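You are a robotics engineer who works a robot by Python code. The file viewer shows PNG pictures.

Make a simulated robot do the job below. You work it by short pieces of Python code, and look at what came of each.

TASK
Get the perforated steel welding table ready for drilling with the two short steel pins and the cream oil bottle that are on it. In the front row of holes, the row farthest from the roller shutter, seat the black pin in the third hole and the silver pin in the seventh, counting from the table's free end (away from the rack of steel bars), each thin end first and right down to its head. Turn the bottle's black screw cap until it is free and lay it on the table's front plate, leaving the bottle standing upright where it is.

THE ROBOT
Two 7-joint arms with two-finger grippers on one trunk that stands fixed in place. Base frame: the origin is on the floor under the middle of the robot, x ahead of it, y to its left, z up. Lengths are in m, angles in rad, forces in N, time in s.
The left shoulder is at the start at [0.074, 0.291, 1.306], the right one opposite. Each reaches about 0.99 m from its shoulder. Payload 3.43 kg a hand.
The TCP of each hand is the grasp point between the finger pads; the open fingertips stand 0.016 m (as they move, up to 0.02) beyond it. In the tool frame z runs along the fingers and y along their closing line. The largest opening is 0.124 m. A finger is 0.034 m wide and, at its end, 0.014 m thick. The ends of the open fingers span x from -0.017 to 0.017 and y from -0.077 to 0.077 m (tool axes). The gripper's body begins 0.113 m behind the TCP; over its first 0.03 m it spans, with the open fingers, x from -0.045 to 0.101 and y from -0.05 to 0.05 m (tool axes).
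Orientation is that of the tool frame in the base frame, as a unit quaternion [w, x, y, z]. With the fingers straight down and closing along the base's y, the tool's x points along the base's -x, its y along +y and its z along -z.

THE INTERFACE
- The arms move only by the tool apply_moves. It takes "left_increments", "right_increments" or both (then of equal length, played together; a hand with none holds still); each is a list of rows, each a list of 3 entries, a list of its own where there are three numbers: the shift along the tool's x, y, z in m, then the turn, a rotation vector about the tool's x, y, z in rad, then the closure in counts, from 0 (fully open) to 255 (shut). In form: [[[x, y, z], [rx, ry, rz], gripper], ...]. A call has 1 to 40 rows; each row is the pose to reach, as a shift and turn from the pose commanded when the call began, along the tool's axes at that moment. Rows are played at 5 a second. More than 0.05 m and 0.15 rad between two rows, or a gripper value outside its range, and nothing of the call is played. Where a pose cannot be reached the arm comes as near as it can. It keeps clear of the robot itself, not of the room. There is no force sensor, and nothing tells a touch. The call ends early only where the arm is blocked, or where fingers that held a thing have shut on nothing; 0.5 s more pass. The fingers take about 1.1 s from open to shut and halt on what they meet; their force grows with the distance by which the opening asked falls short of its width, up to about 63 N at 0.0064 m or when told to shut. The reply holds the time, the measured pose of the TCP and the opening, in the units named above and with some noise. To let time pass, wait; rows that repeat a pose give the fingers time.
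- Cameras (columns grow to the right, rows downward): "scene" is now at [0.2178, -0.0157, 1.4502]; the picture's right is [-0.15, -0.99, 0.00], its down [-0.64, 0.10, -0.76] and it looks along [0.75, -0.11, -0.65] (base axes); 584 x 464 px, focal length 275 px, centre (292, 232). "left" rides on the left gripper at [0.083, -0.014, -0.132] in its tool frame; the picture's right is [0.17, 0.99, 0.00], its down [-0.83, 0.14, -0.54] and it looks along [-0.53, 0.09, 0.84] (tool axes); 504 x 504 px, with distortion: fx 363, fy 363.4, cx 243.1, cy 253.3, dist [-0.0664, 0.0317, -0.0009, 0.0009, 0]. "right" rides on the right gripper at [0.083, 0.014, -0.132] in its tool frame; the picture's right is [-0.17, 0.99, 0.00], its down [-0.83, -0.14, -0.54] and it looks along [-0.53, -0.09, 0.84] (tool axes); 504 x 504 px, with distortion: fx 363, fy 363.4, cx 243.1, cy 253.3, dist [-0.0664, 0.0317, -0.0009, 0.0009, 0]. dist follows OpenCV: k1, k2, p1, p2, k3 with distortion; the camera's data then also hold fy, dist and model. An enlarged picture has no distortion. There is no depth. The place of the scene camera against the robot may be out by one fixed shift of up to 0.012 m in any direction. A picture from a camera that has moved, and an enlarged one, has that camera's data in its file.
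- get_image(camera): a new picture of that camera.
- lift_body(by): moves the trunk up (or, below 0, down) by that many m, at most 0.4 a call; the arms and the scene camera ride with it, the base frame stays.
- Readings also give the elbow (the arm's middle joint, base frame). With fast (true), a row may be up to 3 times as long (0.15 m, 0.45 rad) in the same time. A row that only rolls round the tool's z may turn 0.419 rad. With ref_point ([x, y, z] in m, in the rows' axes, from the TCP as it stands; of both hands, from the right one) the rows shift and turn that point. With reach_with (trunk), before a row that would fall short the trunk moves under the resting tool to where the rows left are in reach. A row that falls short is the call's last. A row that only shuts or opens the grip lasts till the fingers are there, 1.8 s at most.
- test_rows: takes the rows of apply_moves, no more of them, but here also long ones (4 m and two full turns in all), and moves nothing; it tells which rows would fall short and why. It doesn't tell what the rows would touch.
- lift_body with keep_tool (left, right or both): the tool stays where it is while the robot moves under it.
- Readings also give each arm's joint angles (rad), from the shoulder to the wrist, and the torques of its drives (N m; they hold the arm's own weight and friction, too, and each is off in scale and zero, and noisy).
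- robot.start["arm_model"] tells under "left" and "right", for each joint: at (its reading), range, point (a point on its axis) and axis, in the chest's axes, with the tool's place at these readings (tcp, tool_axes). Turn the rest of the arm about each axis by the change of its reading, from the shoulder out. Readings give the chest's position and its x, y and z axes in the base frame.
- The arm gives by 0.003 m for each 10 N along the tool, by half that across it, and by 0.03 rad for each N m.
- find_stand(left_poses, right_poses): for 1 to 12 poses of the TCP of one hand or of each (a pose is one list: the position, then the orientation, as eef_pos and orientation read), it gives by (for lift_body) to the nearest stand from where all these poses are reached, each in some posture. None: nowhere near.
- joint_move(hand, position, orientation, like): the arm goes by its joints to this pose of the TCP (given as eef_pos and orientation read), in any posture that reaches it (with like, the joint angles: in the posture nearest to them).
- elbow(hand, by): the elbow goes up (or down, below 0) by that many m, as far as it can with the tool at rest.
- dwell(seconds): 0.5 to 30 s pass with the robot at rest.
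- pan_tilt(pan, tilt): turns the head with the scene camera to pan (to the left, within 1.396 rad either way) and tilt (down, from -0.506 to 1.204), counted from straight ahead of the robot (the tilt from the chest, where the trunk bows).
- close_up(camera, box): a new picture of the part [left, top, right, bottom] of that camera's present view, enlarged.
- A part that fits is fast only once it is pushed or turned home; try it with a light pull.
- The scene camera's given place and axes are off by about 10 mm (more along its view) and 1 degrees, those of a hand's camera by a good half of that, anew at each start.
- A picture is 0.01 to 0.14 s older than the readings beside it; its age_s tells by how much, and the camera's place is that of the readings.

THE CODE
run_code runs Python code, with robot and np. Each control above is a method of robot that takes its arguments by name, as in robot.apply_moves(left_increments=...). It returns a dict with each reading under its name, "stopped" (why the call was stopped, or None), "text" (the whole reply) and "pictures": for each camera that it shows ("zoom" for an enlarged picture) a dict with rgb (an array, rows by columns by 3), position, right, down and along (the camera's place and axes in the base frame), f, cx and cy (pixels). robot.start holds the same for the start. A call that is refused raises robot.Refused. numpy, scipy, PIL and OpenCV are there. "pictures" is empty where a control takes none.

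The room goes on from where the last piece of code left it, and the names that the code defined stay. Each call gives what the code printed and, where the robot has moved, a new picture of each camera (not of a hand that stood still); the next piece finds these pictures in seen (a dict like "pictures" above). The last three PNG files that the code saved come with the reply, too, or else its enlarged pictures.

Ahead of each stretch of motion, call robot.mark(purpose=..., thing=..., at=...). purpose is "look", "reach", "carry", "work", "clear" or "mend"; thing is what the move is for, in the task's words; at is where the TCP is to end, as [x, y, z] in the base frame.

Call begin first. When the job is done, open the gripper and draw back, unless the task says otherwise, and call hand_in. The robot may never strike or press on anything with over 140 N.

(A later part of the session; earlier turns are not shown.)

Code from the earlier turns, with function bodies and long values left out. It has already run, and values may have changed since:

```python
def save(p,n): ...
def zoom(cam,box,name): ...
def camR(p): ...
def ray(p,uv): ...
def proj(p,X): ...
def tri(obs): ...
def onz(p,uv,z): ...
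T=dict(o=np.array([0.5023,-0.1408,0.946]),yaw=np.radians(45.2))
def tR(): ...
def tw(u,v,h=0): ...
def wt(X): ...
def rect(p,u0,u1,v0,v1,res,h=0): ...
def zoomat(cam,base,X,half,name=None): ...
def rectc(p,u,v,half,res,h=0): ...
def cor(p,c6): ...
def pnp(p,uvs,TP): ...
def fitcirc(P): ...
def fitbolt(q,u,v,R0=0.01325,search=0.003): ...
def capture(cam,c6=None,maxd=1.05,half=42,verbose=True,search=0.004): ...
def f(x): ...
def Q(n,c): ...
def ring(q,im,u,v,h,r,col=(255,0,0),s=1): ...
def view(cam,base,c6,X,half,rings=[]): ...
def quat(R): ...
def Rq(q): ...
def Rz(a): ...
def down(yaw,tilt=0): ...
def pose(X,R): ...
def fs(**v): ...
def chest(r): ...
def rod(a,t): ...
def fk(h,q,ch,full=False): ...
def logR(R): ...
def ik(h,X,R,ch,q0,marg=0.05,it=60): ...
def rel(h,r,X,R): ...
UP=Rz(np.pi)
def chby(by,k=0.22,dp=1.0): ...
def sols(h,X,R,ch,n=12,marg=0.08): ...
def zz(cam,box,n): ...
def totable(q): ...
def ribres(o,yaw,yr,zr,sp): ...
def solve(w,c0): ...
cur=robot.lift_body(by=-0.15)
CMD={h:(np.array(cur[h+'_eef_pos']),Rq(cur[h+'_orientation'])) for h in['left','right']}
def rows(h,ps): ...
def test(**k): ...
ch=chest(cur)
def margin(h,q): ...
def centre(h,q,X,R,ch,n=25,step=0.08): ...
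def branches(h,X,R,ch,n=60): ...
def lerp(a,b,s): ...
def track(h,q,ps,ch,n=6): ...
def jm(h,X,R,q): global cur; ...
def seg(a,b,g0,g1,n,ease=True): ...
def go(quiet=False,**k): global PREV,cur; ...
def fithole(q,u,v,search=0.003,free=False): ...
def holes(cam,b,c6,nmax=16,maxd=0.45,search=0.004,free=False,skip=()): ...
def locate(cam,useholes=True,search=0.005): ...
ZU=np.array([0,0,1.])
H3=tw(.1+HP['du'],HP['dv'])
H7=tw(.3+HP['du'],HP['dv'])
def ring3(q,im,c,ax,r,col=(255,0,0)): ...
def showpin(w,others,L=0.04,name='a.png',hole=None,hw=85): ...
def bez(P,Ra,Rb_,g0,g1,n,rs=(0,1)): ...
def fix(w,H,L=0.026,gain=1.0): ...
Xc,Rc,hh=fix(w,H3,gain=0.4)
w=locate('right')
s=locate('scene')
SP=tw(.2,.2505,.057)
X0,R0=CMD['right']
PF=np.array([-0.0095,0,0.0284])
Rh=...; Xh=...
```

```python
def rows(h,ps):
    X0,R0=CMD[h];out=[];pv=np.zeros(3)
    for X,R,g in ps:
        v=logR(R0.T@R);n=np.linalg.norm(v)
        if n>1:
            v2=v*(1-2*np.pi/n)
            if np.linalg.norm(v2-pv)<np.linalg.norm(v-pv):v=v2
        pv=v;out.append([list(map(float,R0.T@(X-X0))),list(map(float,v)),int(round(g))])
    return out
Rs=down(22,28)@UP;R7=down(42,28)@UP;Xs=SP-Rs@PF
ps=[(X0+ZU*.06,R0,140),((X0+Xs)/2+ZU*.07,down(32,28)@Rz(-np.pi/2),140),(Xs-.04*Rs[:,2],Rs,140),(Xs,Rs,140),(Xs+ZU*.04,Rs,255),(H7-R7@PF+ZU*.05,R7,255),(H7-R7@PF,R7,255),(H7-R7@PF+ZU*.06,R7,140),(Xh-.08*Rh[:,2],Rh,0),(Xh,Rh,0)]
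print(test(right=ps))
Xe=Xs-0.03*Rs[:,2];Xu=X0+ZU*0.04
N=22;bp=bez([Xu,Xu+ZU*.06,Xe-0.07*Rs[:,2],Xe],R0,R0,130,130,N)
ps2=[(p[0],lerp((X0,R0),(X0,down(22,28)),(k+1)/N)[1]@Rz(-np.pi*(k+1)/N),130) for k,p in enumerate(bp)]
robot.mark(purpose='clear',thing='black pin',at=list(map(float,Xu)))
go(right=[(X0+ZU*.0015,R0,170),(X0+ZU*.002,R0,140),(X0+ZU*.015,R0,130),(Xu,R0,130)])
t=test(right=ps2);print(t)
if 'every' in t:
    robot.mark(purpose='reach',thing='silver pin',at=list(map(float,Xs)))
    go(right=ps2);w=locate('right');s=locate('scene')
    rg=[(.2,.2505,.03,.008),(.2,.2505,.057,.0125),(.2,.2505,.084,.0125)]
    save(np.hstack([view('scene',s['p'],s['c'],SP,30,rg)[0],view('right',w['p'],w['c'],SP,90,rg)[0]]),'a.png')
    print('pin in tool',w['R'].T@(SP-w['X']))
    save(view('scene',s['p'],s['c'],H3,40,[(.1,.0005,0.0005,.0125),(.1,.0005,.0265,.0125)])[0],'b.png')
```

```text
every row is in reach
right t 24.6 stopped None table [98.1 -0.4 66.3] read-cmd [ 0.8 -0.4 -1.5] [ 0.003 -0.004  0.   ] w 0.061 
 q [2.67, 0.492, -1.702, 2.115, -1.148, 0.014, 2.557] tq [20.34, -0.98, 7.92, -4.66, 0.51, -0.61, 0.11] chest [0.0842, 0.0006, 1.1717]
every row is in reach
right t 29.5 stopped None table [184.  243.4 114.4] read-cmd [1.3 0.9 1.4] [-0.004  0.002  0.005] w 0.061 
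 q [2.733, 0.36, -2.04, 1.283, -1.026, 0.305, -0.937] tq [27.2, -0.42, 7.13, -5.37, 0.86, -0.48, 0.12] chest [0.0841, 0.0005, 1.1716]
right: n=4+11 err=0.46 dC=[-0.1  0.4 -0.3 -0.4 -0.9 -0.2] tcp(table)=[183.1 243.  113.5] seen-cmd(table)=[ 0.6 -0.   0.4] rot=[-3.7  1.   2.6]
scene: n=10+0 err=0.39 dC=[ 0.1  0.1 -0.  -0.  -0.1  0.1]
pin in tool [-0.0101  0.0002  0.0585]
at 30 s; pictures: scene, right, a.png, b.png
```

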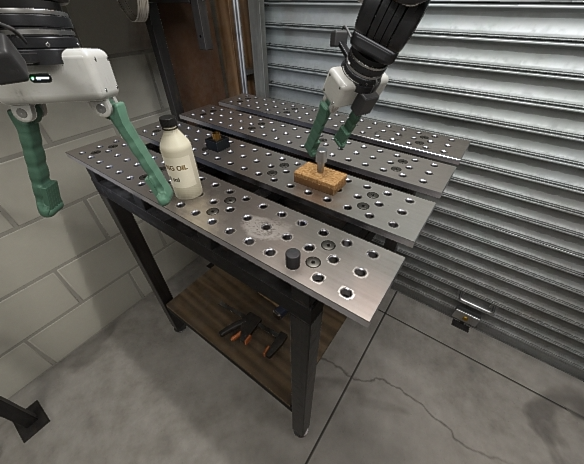

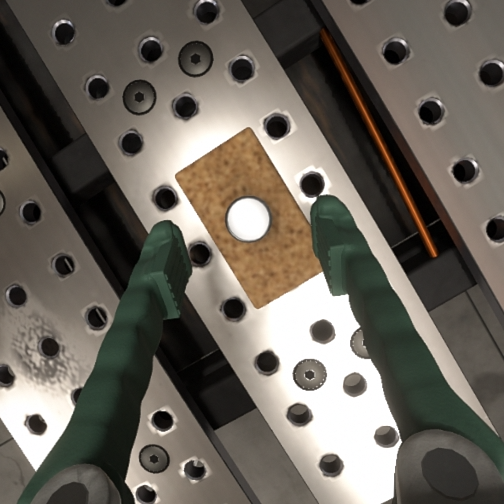

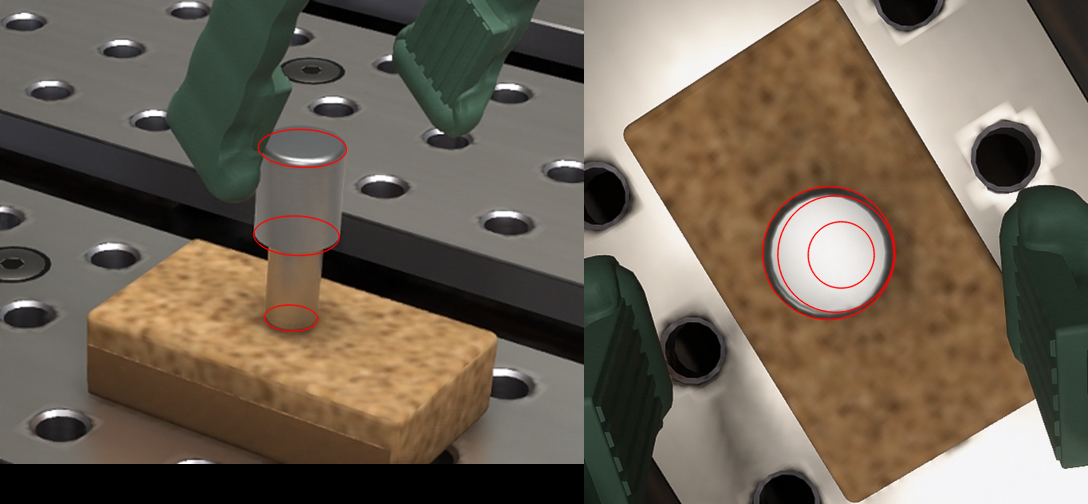

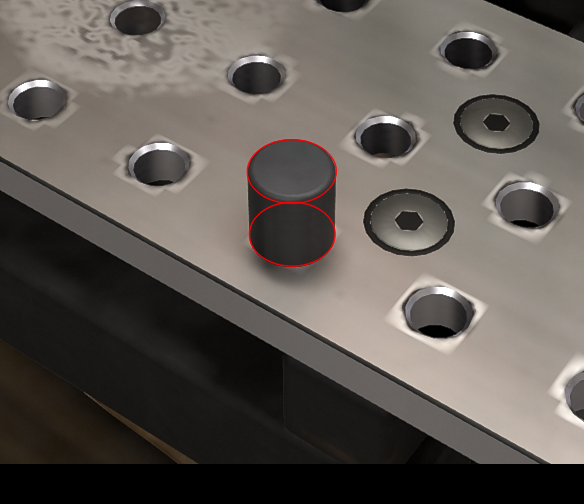

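```python
X1=CMD['right'][0]+Rs@np.array([-0.0003,0.0007,0.0295])
go(right=seg(CMD['right'],(X1,Rs),130,175,4));w=locate('right')
SP=tw(.2,.2505,.058);pt=w['R'].T@(SP-w['X']);print('pin in tool',pt)
if abs(pt[1]+0.0006)<0.003:
    X1=X1+Rs[:,1]*(pt[1]+0.0006)*0.8
    go(right=[(X1,Rs,190),(X1,Rs,200),(X1,Rs,210),(X1,Rs,255)]);w=locate('right');s=locate('scene')
    PIN=(w['R'].T@(SP-w['X']),w['R'].T@ZU);print(PIN)
    zs=showpin(w,[s],0.026,hw=50)
```

```text
right t 30.6 stopped None table [194.9 249.2  88. ] read-cmd [ 0.3 -0.   1.2] [-0.004  0.004  0.003] w 0.0391 
 q [2.684, 0.344, -2.049, 1.246, -0.997, 0.288, -0.951] tq [28.3, -0.14, 7.24, -5.07, 0.95, -0.46, 0.16] chest [0.0844, 0.0002, 1.1715]
right: n=3+10 err=0.43 dC=[-0.2 -0.3 -0.4  1.6 -2.1 -0.4] tcp(table)=[192.6 250.6  88. ] seen-cmd(table)=[-2.1  1.6  1.2] rot=[-2.9  4.5  2.9]
pin in tool [-0.008  -0.003   0.0297]
right t 31.9 stopped None table [195.6 247.   88.6] read-cmd [-0.   0.3  1.8] [-0.004  0.002  0.003] w 0.0248 
 q [2.684, 0.342, -2.046, 1.251, -0.998, 0.283, -0.944] tq [27.26, -0.6, 7.06, -5.55, 0.95, -0.38, 0.08] chest [0.0842, 0.0002, 1.1716]
right: n=3+12 err=0.47 dC=[-0.8  0.  -0.1  1.6 -0.6  0. ] tcp(table)=[193.4 247.7  88.3] seen-cmd(table)=[-2.1  0.5  1.5] rot=[-2.3  2.3  1.9]
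scene: n=10+0 err=0.27 dC=[ 0.1  0.  -0.  -0.  -0.1  0.1]
(array([-0.0078, -0.    ,  0.0302]), array([ 0.4668,  0.0013, -0.8843]))
shoulder [200.  250.5  58. ] tip [200.  250.5  32. ] axis [-0. -0.  1.]
at 32 s; pictures: scene, right, a.png
```

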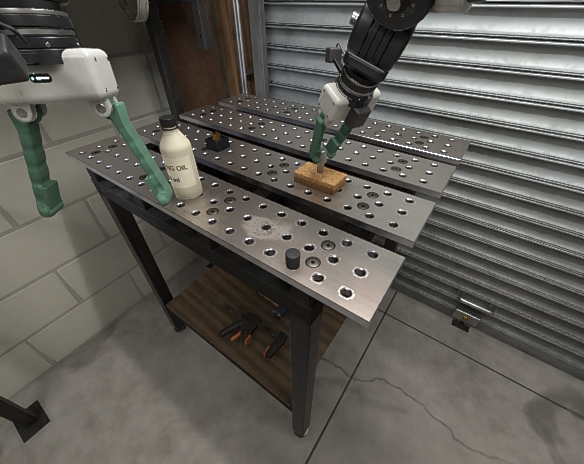

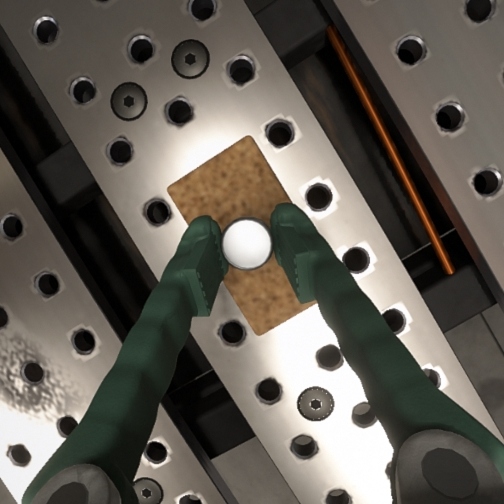

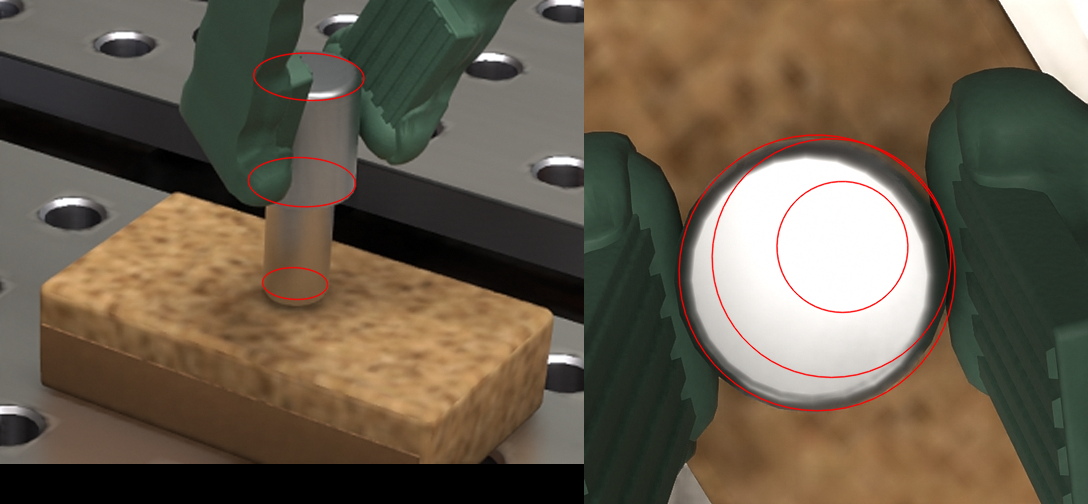

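```python
X7=H7-R7@PIN[0]
robot.mark(purpose='carry',thing='silver pin',at=list(map(float,X7)))
Xa=X7+ZU*0.042+tR()@np.array([.002,-.0005,0])
X0=CMD['right'][0]
ps=[(X0+ZU*0.006,Rs,255)]+bez([X0+ZU*0.006,X0+ZU*0.06,Xa+ZU*0.075,Xa+ZU*0.004],Rs,R7,255,255,10)+[(Xa,R7,255)]
print([np.round(wt(p[0]),3) for p in ps])
t=test(right=ps);print(t)
if 'every' in t:
    go(right=ps);w=locate('right');s=locate('scene');l=locate('left')
    zs=showpin(w,[s,l],0.026,hole=H7,hw=50)
```

```text
[array([0.195, 0.247, 0.093]), array([0.198, 0.24 , 0.108]), array([0.207, 0.219, 0.12 ]), array([0.218, 0.19 , 0.127]), array([0.232, 0.156, 0.131]), array([0.247, 0.12 , 0.131]), array([0.261, 0.084, 0.128]), array([0.274, 0.051, 0.121]), array([0.286, 0.023, 0.109]), array([0.293, 0.004, 0.092]), array([ 0.295, -0.   ,  0.076]), array([ 0.295, -0.   ,  0.072])]
every row is in reach
right t 34.7 stopped None table [294.7  -0.9  71.1] read-cmd [-0.4  0.4 -1.2] [ 0.003 -0.002  0.001] w 0.0248 
 q [2.656, 0.042, -1.897, 1.367, -0.951, 0.223, -0.846] tq [26.24, 4.74, 7.67, -5.57, 1.07, -0.59, 0.12] chest [0.0819, -0.0, 1.1718]
right: n=1+11 err=0.34 dC=[-1.1 -0.8 -0.1  1.9 -0.2 -1.8] tcp(table)=[294.1  -0.3  70.6] seen-cmd(table)=[-0.7  0.  -1.7] rot=[ 3.7 -2.1 -0.2]
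scene: n=9+0 err=0.45 dC=[-0.   0.  -0.1  0.  -0.1  0. ]
left: n=2+6 err=0.41 dC=[-1.3 -0.2  0.3 -1.4  1.1 -0.7] tcp(table)=[ 283.5 -152.4  152.8] seen-cmd(table)=[-0.1  0.2 -2.2] rot=[ 2.1  0.5 -0.4]
shoulder [301.4351  -0.0214  40.2896] tip [301.6211  -0.0804  14.2904] axis [-0.0072  0.0023  1.    ]
at 35 s; pictures: scene, right, a.png
```

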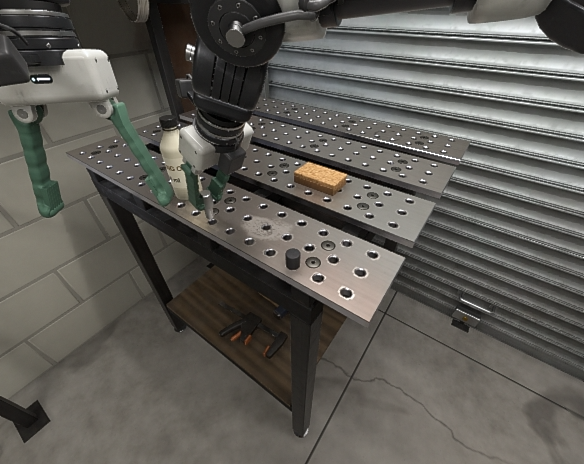

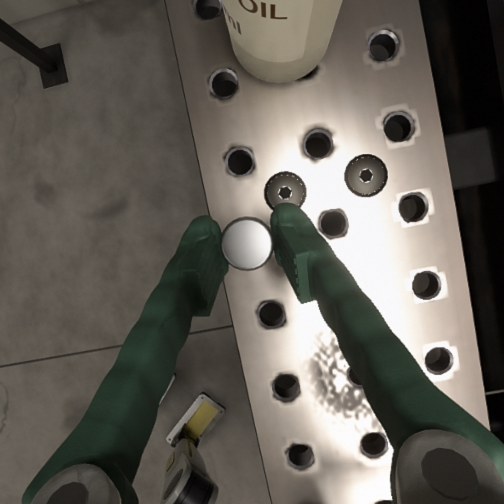

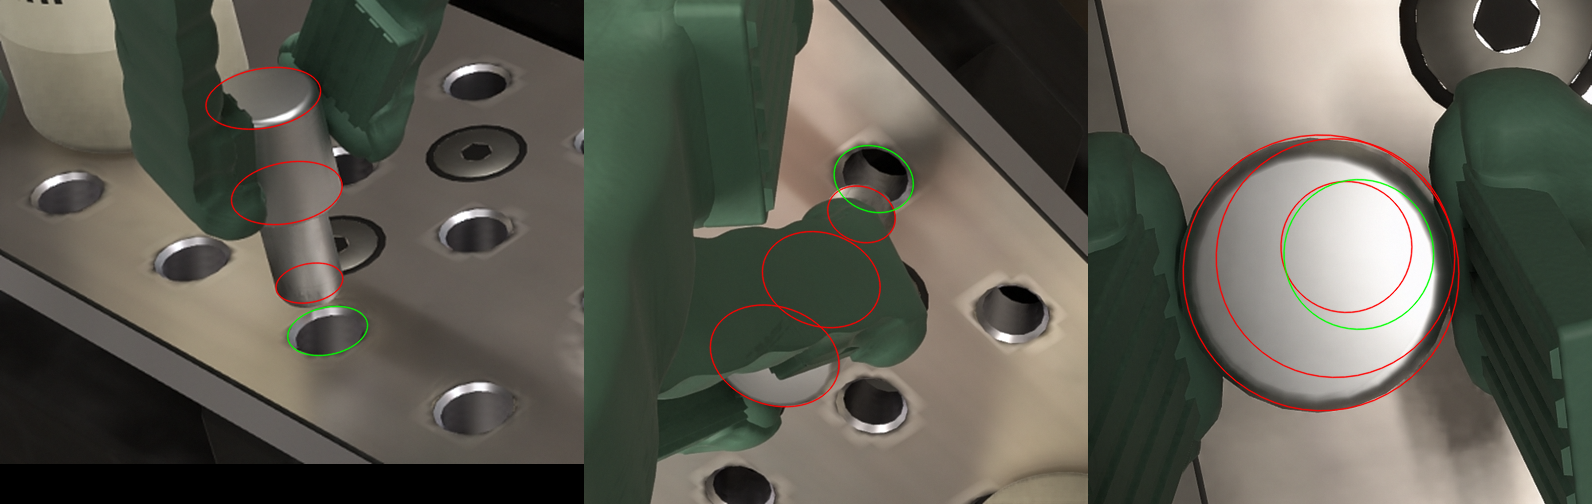

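```python
PIN=(PIN[0]+np.array([-0.0001,-0.0006,0]),PIN[1])
def tipview(w,others,L=0.0265):
    c=w['X']+w['R']@PIN[0];ax=w['R']@PIN[1];ims=[]
    for ww in others:
        z=cor(zoomat(ww['cam'],ww['q'],c-ax*0.018,int(ww['p']['f']*0.028/np.linalg.norm(ww['q']['position']-c))),ww['c']);im=z['rgb'].copy()
        for h,r in[(.0265,.0125),(.0005,.0125),(-.013,.0077),(-L,.0077),(-.028,.0062)]:ring3(z,im,c+ax*h,ax,r)
        ims.append(np.vstack([z['rgb'][:464],im[:464]]))
    save(np.hstack(ims),'b.png')
tipview(w,[s,l]);zs=showpin(w,[],0.026,hole=H7,hw=40)
```

```text
shoulder [301.3782  -0.6252  40.2431] tip [301.5641  -0.6842  14.2439] axis [-0.0072  0.0023  1.    ]
at 35 s; pictures: b.png, a.png
```

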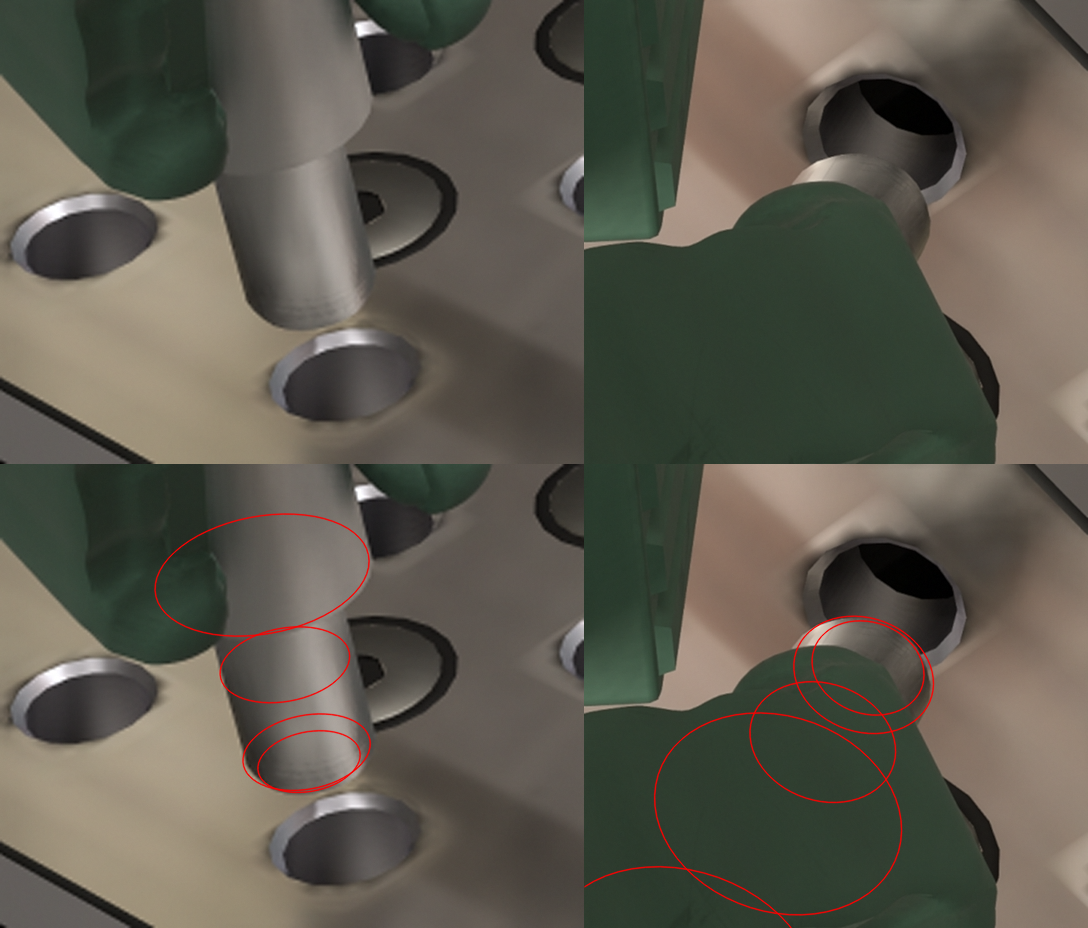

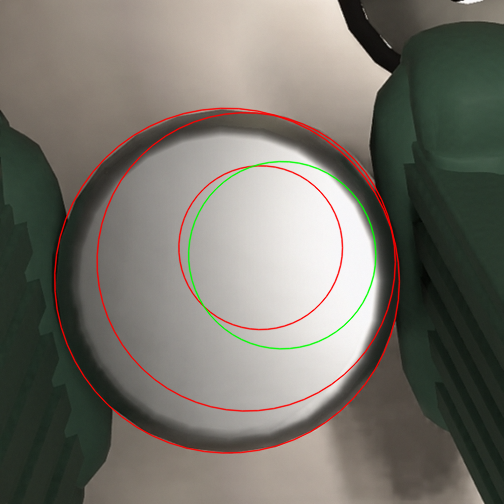

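```python
PIN=(PIN[0]+np.array([0,0.0002,0]),PIN[1])
def tiperr(w,H):
    c=w['X']+w['R']@PIN[0];ax=w['R']@PIN[1];e=c-ax*0.028-H;print('tip-hole (u,v,h)',tR().T@e*1000,'axis',tR().T@ax);return e
X0,R0=CMD['right'];Xc,Rc,hh=fix(w,H7,gain=0.5);Xc=X0+(Xc-X0)*0.8
go(right=[(Xc-ZU*d,Rc,255) for d in[.004,.008,.0105]]);w=locate('right');e=tiperr(w,H7)
s=locate('scene');zs=showpin(w,[s],0.026,hole=H7,hw=60)
```

```text
right t 35.7 stopped None table [295.2   0.8  61.2] read-cmd [ 1.5  0.8 -0.6] [-0.    -0.001 -0.   ] w 0.0248 
 q [2.646, 0.037, -1.904, 1.365, -0.951, 0.216, -0.85] tq [26.37, 3.93, 7.87, -5.81, 1.04, -0.62, 0.13] chest [0.0821, -0.0002, 1.1718]
right: n=1+11 err=0.29 dC=[ 0.6 -0.1 -0.3  0.4  1.1 -0.1] tcp(table)=[293.9   1.4  61.8] seen-cmd(table)=[0.3 1.  0. ] rot=[-1.6 -1.5 -0.3]
tip-hole (u,v,h) [1.0209 1.0075 3.4481] axis [ 0.0005 -0.0022  1.    ]
scene: n=9+0 err=0.36 dC=[ 0.1  0.1 -0.   0.  -0.1  0. ]
shoulder [300.9981   1.4121  31.448 ] tip [300.9841   1.4686   5.4481] axis [ 0.0005 -0.0022  1.    ]
at 36 s; pictures: scene, right, a.png
```

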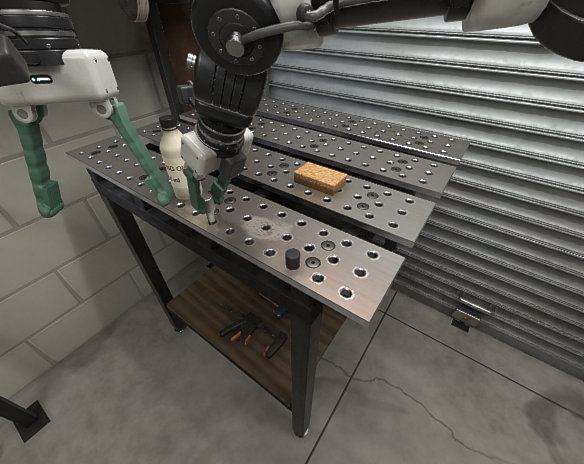

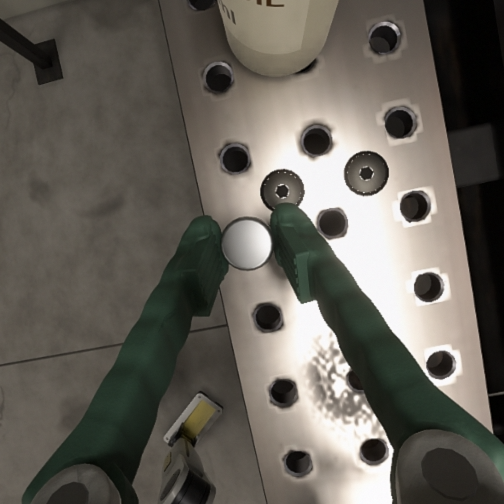

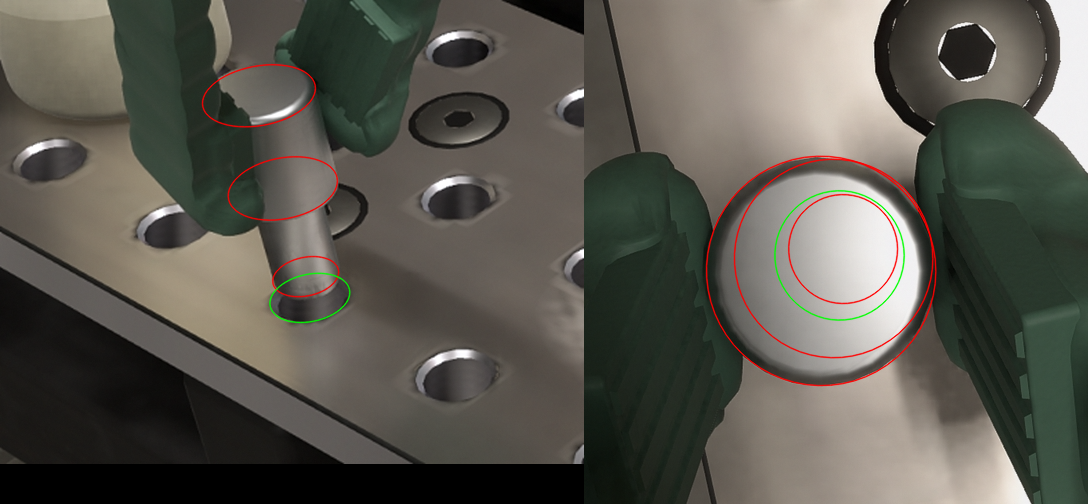

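```python
robot.mark(purpose='work',thing='silver pin',at=list(map(float,X7)))
X0,R0=CMD['right'];Xc=X0-e*[1,1,0]*0.9
go(right=[(Xc-ZU*d,R0,255) for d in[.0012,.003,.005]]);w=locate('right');e=tiperr(w,H7)
if e[2]<-0.0008 and np.linalg.norm(e[:2])<0.0009:
    Xc=CMD['right'][0]-e*[1,1,0]*0.5;rem=0.028+e[2]
    go(right=[(Xc-ZU*d,R0,255) for d in[.003,.007]])
    if cur['right_eef_pos'][2]-CMD['right'][0][2]<0.003:
        go(right=[(Xc-ZU*d,R0,255) for d in[.013,.019,.024,rem+.0005,rem+.002]])
    w=locate('right');e=tiperr(w,H7)
s=locate('scene');zs=showpin(w,[s],0.026,hole=H7,hw=60)
```

```text
right t 36.7 stopped None table [293.9   0.6  57.9] read-cmd [1.7 0.  1.1] [-0.    -0.001 -0.   ] w 0.0248 
 q [2.637, 0.042, -1.904, 1.375, -0.946, 0.204, -0.846] tq [26.27, 4.29, 7.73, -5.36, 0.71, -0.61, 0.15] chest [0.0819, -0.0, 1.1718]
right: n=1+11 err=0.39 dC=[-1.2 -0.7  0.6 -1.   0.8 -2.1] tcp(table)=[292.6   0.4  56.7] seen-cmd(table)=[-0.1  1.  -0.1] rot=[-0.8 -1.   0.2]
tip-hole (u,v,h) [-0.2828 -0.0402 -1.6769] axis [ 0.0004 -0.0012  1.    ]
right t 37.4 stopped None table [293.4  -0.2  49.9] read-cmd [0.7 0.2 0.1] [ 0.006 -0.001  0.001] w 0.0248 
 q [2.627, 0.045, -1.906, 1.382, -0.939, 0.192, -0.846] tq [26.53, 4.42, 6.7, -5.68, 0.01, -0.63, 0.08] chest [0.0822, -0.0001, 1.1717]
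right t 38.5 stopped None table [293.8  -0.6  29. ] read-cmd [0.7 0.7 0.5] [ 0.004 -0.002  0.003] w 0.0248 
 q [2.595, 0.045, -1.916, 1.393, -0.922, 0.157, -0.846] tq [24.3, 4.21, 5.88, -4.82, -0.17, -0.27, 0.05] chest [0.0819, -0.0, 1.1718]
right: n=1+9 err=0.27 dC=[ 0.8 -0.4 -0.5  1.5  0.5  0.1] tcp(table)=[292.7   0.4  30.4] seen-cmd(table)=[-0.1  0.9  1.9] rot=[ 3.2 -1.7  0.4]
tip-hole (u,v,h) [  0.0363  -0.2016 -27.9073] axis [-0.0029  0.0011  1.    ]
scene: n=8+0 err=0.34 dC=[ 0.2  0.1 -0.   0.1 -0.2  0.2]
shoulder [299.9169   0.2939   0.0926] tip [299.9926   0.2659 -25.9073] axis [-0.0029  0.0011  1.    ]
at 39 s; pictures: scene, right, a.png
```

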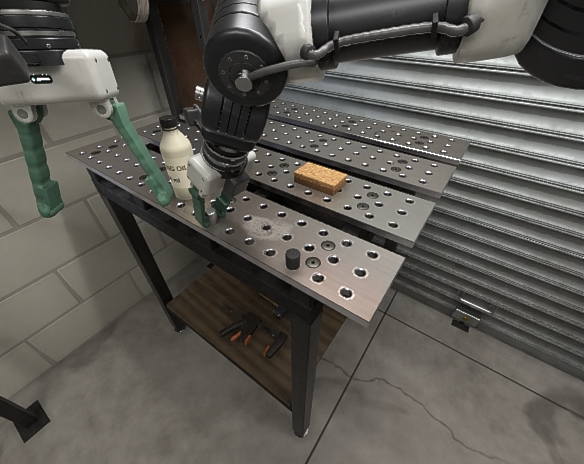

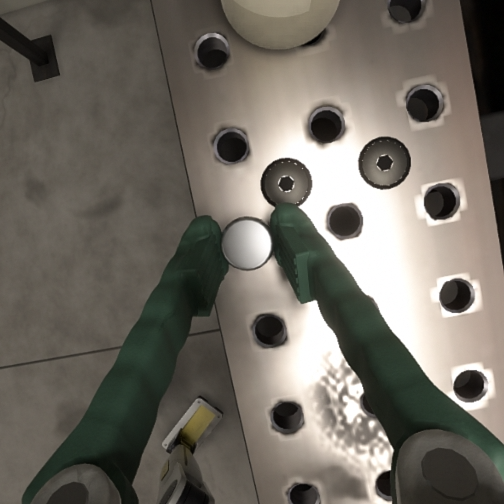

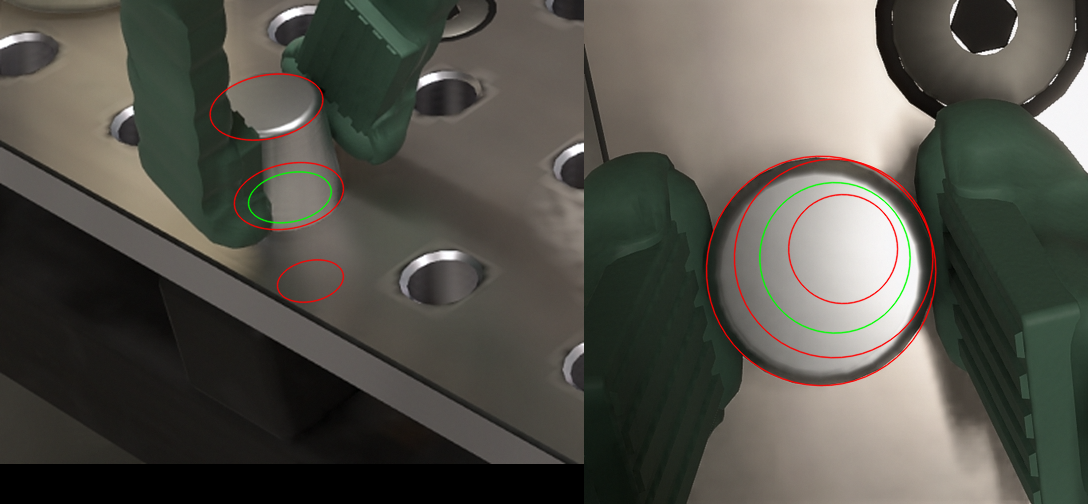

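```python
BO=(.4206,.0408);CAP=tw(*BO,.1615)
def cappose(yaw,tilt=33,dz=0,back=0):
    R=down(yaw,tilt)@UP;return CAP+ZU*dz-(0.013+back)*R[:,2],R
ch=chest(cur)
XL,RL=CMD['left']
def leftpath(y1,tilt,N,g=110):
    Xe,Re=cappose(y1,tilt,0,0.04);out=[]
    bp=bez([XL,XL+np.array([.08,.05,.03]),Xe-0.05*Re[:,2],Xe],RL,RL,0,g,N)
    z0=RL[:,2];z1=Re[:,2];ax=np.cross(z0,z1);an=np.arcsin(np.linalg.norm(ax));ax/=np.linalg.norm(ax)
    roll=logR((rod(ax,an)@RL).T@Re)[2]%(2*np.pi)
    for k,p in enumerate(bp):
        s_=(k+1)/N;out.append((p[0],rod(ax,an*min(1,s_*1.6))@RL@Rz(roll*s_),p[2]))
    return out
for tilt in[33,40,50]:
    lp=leftpath(-70,tilt,12)+[(*cappose(y,tilt),110) for y in range(-70,61,10)]
    print(tilt,test(left=lp))
    tr=track('left',np.array(cur['left_joint angles']),lp,ch,3);print(len(tr),[np.round(q,2) for q in tr[3::4]])
X0,R0=CMD['right']
for yh in[55,62,68,74]:
    Rh=down(yh,80)@UP;Xh=tw(*BO,.068)
    print(yh,test(right=[(X0+ZU*.04,R0,130),(Xh-.08*Rh[:,2],Rh,0),(Xh,Rh,0)]))
l=locate('left');save(view('left',l['p'],l['c'],tw(*BO,.1),100)[0],'a.png')
```

```text
33 left hand would fall short: row 23, 24, 25, 26 (row 23: the arm would meet the robot's body; short by 0.001 m and 0.175 rad; no clear posture reaches the last pose from here; it does with the tool turned by [-0.105, -0.192, -0.14] rad about the base axes; with reach_with the robot looks for a place from which the rows are in reach)
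23 [array([ 2.88,  0.42, -1.97,  1.32, -1.36,  0.79,  1.07]), array([ 2.78,  0.4 , -1.96,  1.  , -1.17,  0.85, -0.49]), array([ 2.74,  0.16, -2.29,  0.66, -0.88,  1.16, -1.84]), array([ 2.67,  0.3 , -1.82,  1.03, -1.11,  0.4 , -1.37]), array([ 2.75,  0.13, -1.95,  1.08, -1.23,  0.16, -0.58])]
40 left hand would fall short: row 23, 24, 25, 26 (row 23: the arm would meet the robot's body; short by 0.001 m and 0.087 rad; no clear posture reaches the last pose from here; it does with the tool turned by [-0.105, -0.175, -0.175] rad about the base axes; with reach_with the robot looks for a place from which the rows are in reach)
24 [array([ 2.84,  0.49, -1.9 ,  1.38, -1.33,  0.74,  1.1 ]), array([ 2.71,  0.54, -1.81,  1.12, -1.11,  0.75, -0.44]), array([ 2.7 ,  0.31, -2.07,  0.81, -0.89,  0.98, -1.86]), array([ 2.58,  0.43, -1.66,  1.21, -1.07,  0.22, -1.35]), array([ 2.72,  0.21, -1.85,  1.27, -1.22, -0.06, -0.51]), array([ 2.71, -0.38, -2.48,  0.55, -1.4 ,  0.48, -0.07])]
50 left hand would fall short: row 23, 24, 25, 26 (row 23: the arm would meet the other arm; short by 0.001 m and 0.122 rad; no clear posture reaches the last pose from here; it does with the tool turned by [-0.436, -0.017, -0.279] rad about the base axes; with reach_with the robot looks for a place from which the rows are in reach)
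24 [array([ 2.8 ,  0.59, -1.82,  1.45, -1.28,  0.7 ,  1.15]), array([ 2.58,  0.69, -1.63,  1.26, -1.  ,  0.67, -0.4 ]), array([ 2.6 ,  0.5 , -1.84,  0.99, -0.84,  0.82, -1.85]), array([ 2.44,  0.58, -1.48,  1.41, -0.97,  0.02, -1.36]), array([ 2.67,  0.3 , -1.79,  1.47, -1.2 , -0.33, -0.42]), array([ 2.76, -0.34, -2.39,  0.81, -1.38,  0.22,  0.13])]
55 every row is in reach
62 every row is in reach
68 every row is in reach
74 every row is in reach
left: n=3+6 err=0.58 dC=[-1.4 -0.1  0.2 -1.3  1.  -0.6] tcp(table)=[ 283.5 -152.5  152.8] seen-cmd(table)=[-0.   0.2 -2.2] rot=[ 1.9  0.6 -0.4]
at 39 s; pictures: scene, a.png
```

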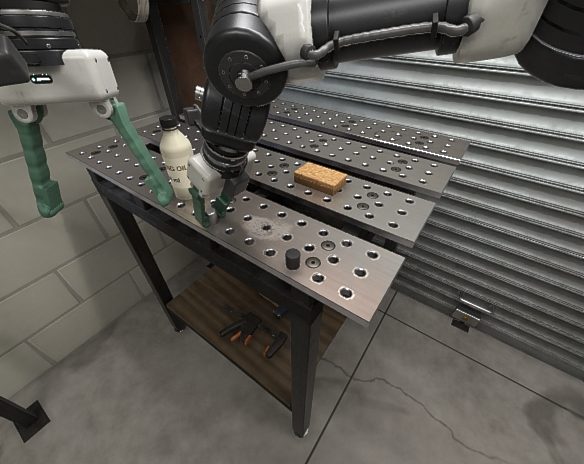

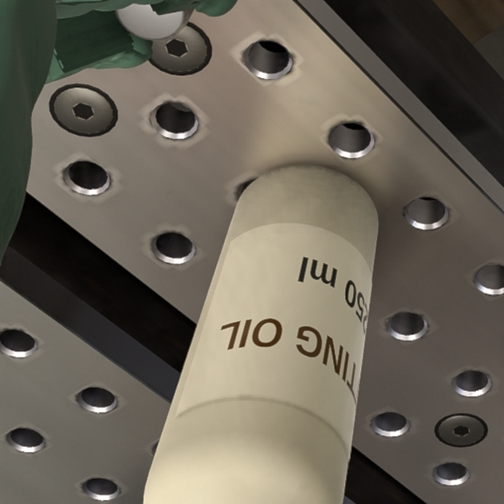

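```python
for yh in[60,68]:
  Rh=down(yh,80)@UP;Xh=tw(*BO,.068)
  for tilt in[36,40,45]:
    for y1 in[-75,-85]:
      lp=leftpath(y1,tilt,8)+[(*cappose(y,tilt),110) for y in[y1,-50,-20,0,20,25,30,35,40]]
      rp=[(X0+ZU*.04,R0,130),(Xh-.08*Rh[:,2],Rh,0)]+[(Xh,Rh,0)]*(len(lp)-2)
      print(yh,tilt,y1,test(left=lp,right=rp)[:150])
  tr=track('right',np.array(cur['right_joint angles']),rp[:3],ch);print(tr[-1],[wt(p) for p in fk('right',tr[-1],ch,True)[2][3:]])
```

```text
60 36 -75 left hand would fall short: row 15, 16, 17 (row 15: the arm would meet the robot's body; short by 0.001 m and 0.14 rad; the last pose is in reach with
60 36 -85 left hand would fall short: row 15, 16, 17 (row 15: the arm would meet the robot's body; short by 0.001 m and 0.122 rad; the last pose is in reach wit
60 40 -75 left hand would fall short: row 15, 16, 17 (row 15: the arm would meet the robot's body; short by 0.001 m and 0.087 rad; the last pose is in reach wit
60 40 -85 left hand would fall short: row 15, 16, 17 (row 15: the arm would meet the robot's body; short by 0.001 m and 0.087 rad; the last pose is in reach wit
60 45 -75 left hand would fall short: row 16, 17 (row 16: the arm would meet the robot's body; short by 0.001 m and 0.14 rad; the last pose is in reach with the
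60 45 -85 left hand would fall short: row 16, 17 (row 16: the arm would meet the robot's body; short by 0.001 m and 0.122 rad; the last pose is in reach with th
[ 1.934   0.2366 -1.3775  1.1981 -0.2308  0.0518 -1.8588] [array([-0.1662,  0.1304,  0.1253]), array([0.1105, 0.1201, 0.1257]), array([0.1875, 0.1036, 0.1105]), array([0.2398, 0.0894, 0.101 ])]
68 36 -75 left hand would fall short: row 15, 16, 17 (row 15: the arm would meet the robot's body; short by 0.001 m and 0.14 rad; the last pose is in reach with
68 36 -85 left hand would fall short: row 15, 16, 17 (row 15: the arm would meet the robot's body; short by 0.001 m and 0.122 rad; the last pose is in reach wit
68 40 -75 left hand would fall short: row 15, 16, 17 (row 15: the arm would meet the robot's body; short by 0.001 m and 0.087 rad; the last pose is in reach wit
68 40 -85 left hand would fall short: row 15, 16, 17 (row 15: the arm would meet the robot's body; short by 0.001 m and 0.087 rad; the last pose is in reach wit
68 45 -75 left hand would fall short: row 16, 17 (row 16: the arm would meet the robot's body; short by 0.001 m and 0.14 rad; the last pose is in reach with the
68 45 -85 left hand would fall short: row 16, 17 (row 16: the arm would meet the robot's body; short by 0.001 m and 0.122 rad; the last pose is in reach with th
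[ 1.9785  0.2079 -1.4222  1.0553 -0.2519  0.2992 -1.8675] [array([-0.1549,  0.1259,  0.1402]), array([0.1213, 0.1436, 0.1307]), array([0.1985, 0.1354, 0.1105]), array([0.2484, 0.1141, 0.101 ])]
at 39 s; pictures: scene
```

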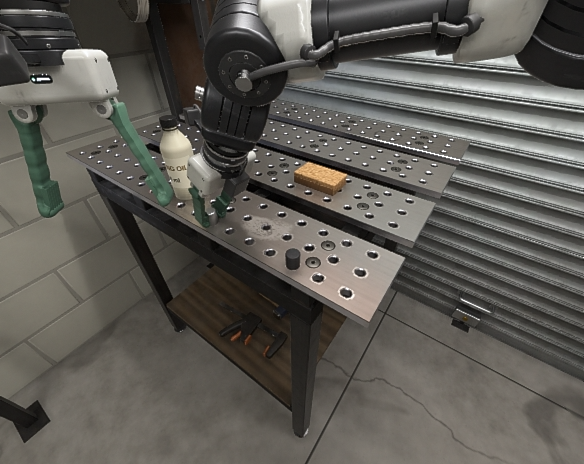

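```python
TILT=40;YA,YB=-82,24
Rh=down(60,77)@UP;Xh=tw(*BO,.068)+0.002*Rh[:,2]
N=34
lp=leftpath(YA,TILT,N,120)
Xu=X0+ZU*.04-0.008*R0[:,2]
Xpre=Xh-.065*Rh[:,2]
rp=bez([Xu,Xu+ZU*.02,Xh-.13*Rh[:,2],Xpre],R0,Rh,130,0,9)
rp+=seg((Xpre,Rh),(Xh,Rh),0,0,5);rp+=[(Xh,Rh,60),(Xh,Rh,95)];rp+=[rp[-1]]*(N-len(rp))
def handpts(X,R,g):
    hw=0.062*(1-g/255);P=[]
    for sg in(-1,1):
        for z in np.linspace(.02,-.1,13):
            y0=hw+(0.035-hw)*(0.015-z)/0.125
            for x in(-.017,0,.017):
                for dy in(0,.015):P.append([x,sg*(y0+dy),z])
    for x in np.linspace(-.045,.125,8):
        for y in(-.05,0,.05):P.append([x,y,-.113])
    return (X+np.array(P)@R.T-T['o'])@tR()
def clear(X,R,g):
    P=handpts(X,R,g);r=np.hypot(P[:,0]-BO[0],P[:,1]-BO[1]);hs=np.linspace(0,.17,86);pr=np.interp(hs,[0,.118,.146,.17],[.0295,.0295,.0155,.0155])
    db=np.hypot(np.maximum(r[:,None]-pr,0),P[:,2:3]-hs).min()
    dp=np.hypot(np.maximum(np.hypot(P[:,0]-.3,P[:,1])-.0125,0),np.maximum(P[:,2]-.028,0)).min()
    return round(db*1000),round(dp*1000)
print([clear(*p) for p in rp[:17]]);print([clear(*p) for p in lp])
from scipy.spatial.distance import cdist
print([round(cdist(handpts(*a_),handpts(*b_)).min()*1000) for a_,b_ in zip(lp,rp)])
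print(max(np.linalg.norm(logR(a_[1].T@b_[1])) for a_,b_ in zip(lp,lp[1:])),max(np.linalg.norm(np.array(a_[1])-b_[1]) for a_,b_ in zip(rows('left',lp),rows('left',lp)[1:])))
print(test(left=lp,right=rp))
```

```text
[(77, 36), (73, 37), (69, 38), (65, 40), (61, 40), (54, 42), (46, 45), (43, 45), (44, 43), (40, 43), (35, 43), (32, 40), (29, 29), (27, 24), (16, 24), (9, 24), (9, 24)]
[(186, 150), (186, 157), (179, 163), (167, 169), (153, 171), (140, 166), (128, 162), (117, 160), (107, 159), (99, 160), (93, 161), (88, 164), (81, 168), (77, 173), (70, 178), (63, 183), (58, 188), (57, 187), (58, 186), (61, 186), (62, 186), (62, 188), (62, 191), (62, 195), (62, 198), (56, 202), (51, 202), (47, 200), (44, 197), (42, 193), (38, 188), (35, 183), (32, 178), (29, 174)]
[45, 59, 73, 92, 113, 119, 107, 93, 83, 79, 80, 82, 85, 76, 69, 62, 58, 55, 53, 53, 53, 53, 53, 53, 54, 55, 56, 58, 59, 59, 58, 57, 58, 60]
0.14016115160638062 0.208892818067554
every row is in reach
at 39 s; pictures: scene
```

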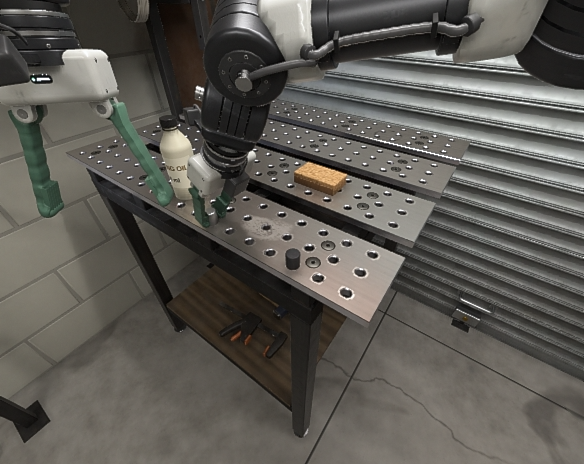

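```python
robot.mark(purpose='clear',thing='silver pin',at=list(map(float,Xu)))
go(right=[(X0+ZU*.0015,R0,170),(X0+ZU*.002,R0,140),(X0+ZU*.015,R0,130),(Xu,R0,130)])
robot.mark(purpose='reach',thing='oil bottle and its cap',at=list(map(float,Xh)))
try: go(left=lp,right=rp)
except robot.Refused as ex:
    print('refused',ex);go(left=lp[:17],right=rp[:17])
    if cur['stopped'] is None:
        robot.mark(purpose='reach',thing='black screw cap',at=list(map(float,cappose(YA,TILT)[0])));go(left=lp[17:])
w=locate('right');s=locate('scene');l=locate('left')
rg=[(*BO,.005,.029),(*BO,.115,.029),(*BO,.153,.0155),(*BO,.169,.0155)]
print('bottle in right tool',w['R'].T@(tw(*BO,.068)-w['X']),'cap in left tool',l['R'].T@(CAP-l['X']))
save(np.hstack([view('scene',s['p'],s['c'],CAP,20,rg)[0],view('right',w['p'],w['c'],CAP,90,rg)[0],view('left',l['p'],l['c'],CAP,80,rg)[0]]),'a.png')
```

```text
right t 40.2 stopped None table [286.4  -2.4  74.8] read-cmd [-3.1 -0.7 -0.8] [-0.    -0.001 -0.002] w 0.0612 
 q [2.66, 0.058, -1.876, 1.396, -0.976, 0.213, -0.84] tq [25.64, 4.19, 7.77, -5.27, 0.69, -0.29, 0.09] chest [0.0817, -0.0001, 1.1718]
left t 47.6 stopped None table [441.   13.1 200.6] read-cmd [-0.4  0.3 -1.5] [ 0.003 -0.001 -0.005] w 0.0648 
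 q [2.695, 0.246, -2.487, 0.7, -0.01, 1.332, -1.347] tq [21.89, 0.63, 3.53, -7.78, 1.1, -0.07, 0.32] chest [0.0822, -0.0001, 1.1713]
right t 47.6 stopped None table [423.1  41.   66.8] read-cmd [ 1.  -0.1 -0.8] [-0.003  0.003  0.004] w 0.0777 
 q [2.182, 0.222, -1.831, 1.203, 0.019, 0.075, -1.494] tq [29.16, -0.16, 9.48, -2.23, 2.46, -0.1, 0.11] chest [0.0822, -0.0001, 1.1713]
right: n=4+7 err=0.36 dC=[ 0.5  1.4 -0.4  0.5  3.2 -2.4] tcp(table)=[420.3  42.3  65.5] seen-cmd(table)=[-2.2  2.  -2.1] rot=[-3.2  2.9  1.2]
scene: n=6+0 err=0.25 dC=[ 0.1  0.2 -0.   0.2 -0.2  0. ]
left: n=3+12 err=0.59 dC=[-2.   0.2 -0.4 -1.9  2.8  1.3] tcp(table)=[442.5  13.1 199.4] seen-cmd(table)=[ 1.4 -0.4 -2.7] rot=[ 1.7 -0.2 -5.7]
bottle in right tool [ 0.0026 -0.0013  0.0001] cap in left tool [0.0027 0.0007 0.0517]
at 48 s; pictures: scene, right, left, a.png
```

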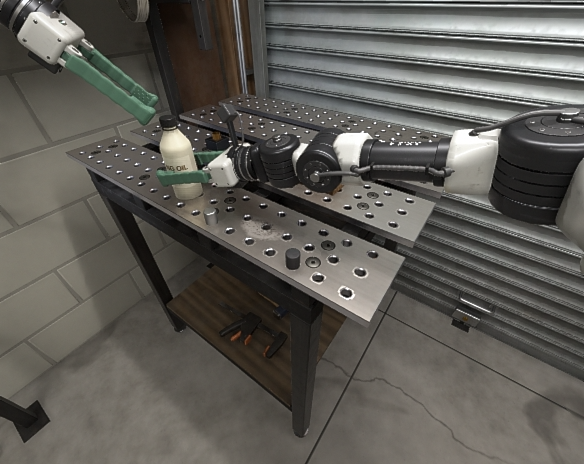

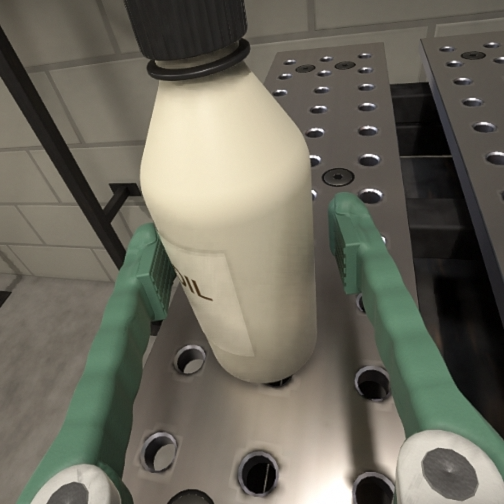

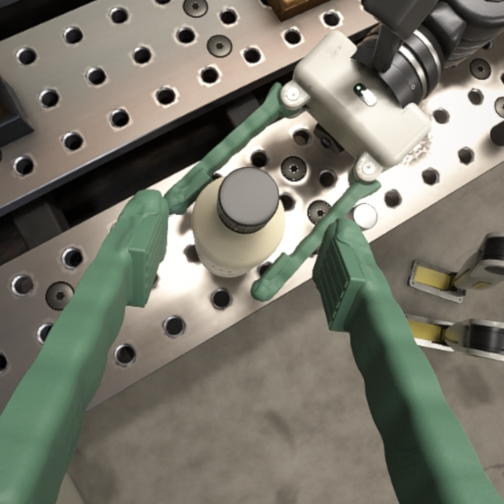

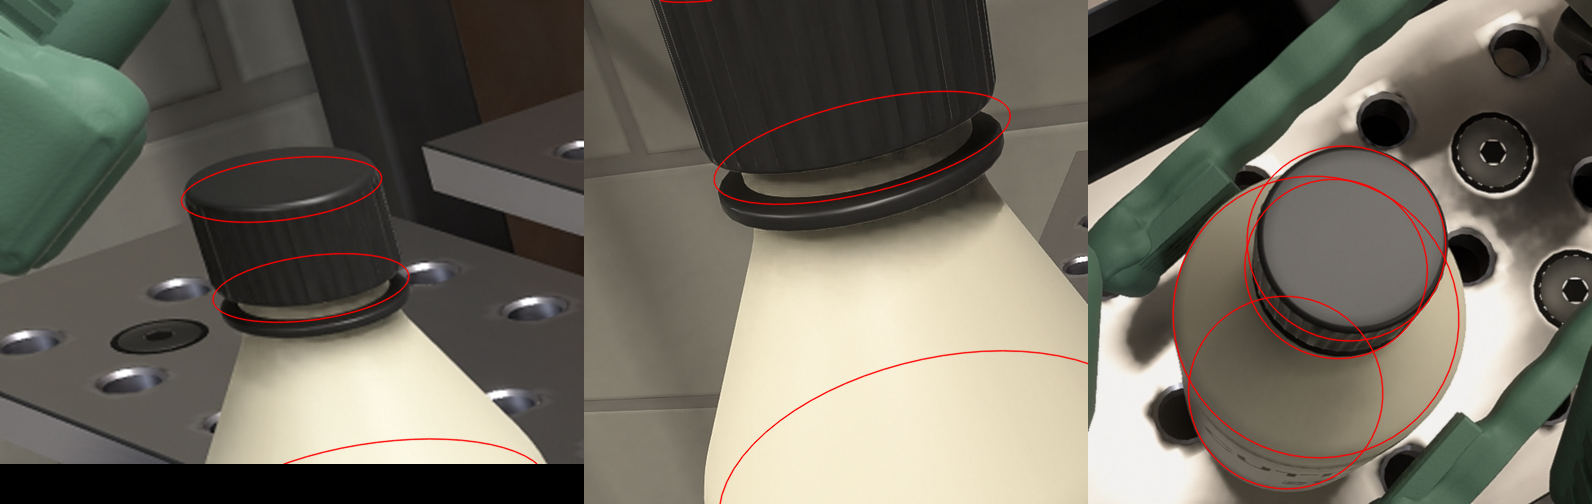

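```python
BO=(.4204,.0408);CAP=tw(*BO,.1645)
OFF=np.array([0.,0,0.0018])
Xh2=Xh+Rh[:,1]*-0.0007
Xc,Rc=cappose(YA,TILT);Xc=Xc+OFF+tR()@np.array([-.0007,0,0])
robot.mark(purpose='reach',thing='black screw cap',at=list(map(float,Xc)))
lp=seg(CMD['left'],(Xc,Rc),120,160,5)
go(left=lp,right=[(Xh2,Rh,g) for g in[110,122,132,143,143]])
w=locate('right');s=locate('scene');l=locate('left')
rg=[(*BO,.005,.029),(*BO,.115,.0295),(*BO,.156,.015),(*BO,.170,.015)]
def capviews(name='a.png',rg=[]):
    save(np.hstack([view('scene',s['p'],s['c'],CAP,24,rg)[0],view('right',w['p'],w['c'],CAP,100,rg)[0],view('left',l['p'],l['c'],CAP,80,rg)[0]]),name)
print('bottle in right tool',w['R'].T@(tw(*BO,.068)-w['X']),'cap in left tool',l['R'].T@(CAP-l['X']));capviews(rg=rg)
```

```text
left t 49.1 stopped None table [425.4  34.8 177.1] read-cmd [ 0.9 -0.   0.8] [ 0.004 -0.    -0.001] w 0.0458 
 q [2.669, 0.22, -2.477, 0.726, -0.01, 1.269, -1.339] tq [22.63, 1.26, 3.22, -8.36, 1.31, -0.14, 0.24] chest [0.0821, -0.0001, 1.1713]
right t 49.1 stopped None table [423.7  39.5  66.9] read-cmd [ 0.9  1.1 -0.7] [-0.003  0.003  0.004] w 0.0542 
 q [2.18, 0.22, -1.831, 1.201, 0.019, 0.075, -1.494] tq [28.89, 0.33, 9.61, -2.43, 2.48, -0.09, 0.09] chest [0.0821, -0.0001, 1.1713]
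right: n=4+6 err=0.34 dC=[ 0.6  1.5 -0.5  0.   1.9  0. ] tcp(table)=[420.8  41.8  64.9] seen-cmd(table)=[-1.5  2.2 -2.6] rot=[-2.7  2.4  1. ]
scene: n=6+0 err=0.31 dC=[ 0.1  0.1  0.   0.1 -0.2  0. ]
left: n=3+11 err=0.62 dC=[-1.9 -1.3 -0.  -1.3  2.2  0.6] tcp(table)=[426.8  33.9 175.1] seen-cmd(table)=[ 2.1 -0.2 -1.2] rot=[ 1.4  0.9 -2.4]
bottle in right tool [ 0.003  -0.0011 -0.0008] cap in left tool [0.0004 0.001  0.0141]
at 49 s; pictures: scene, right, left, a.png
```

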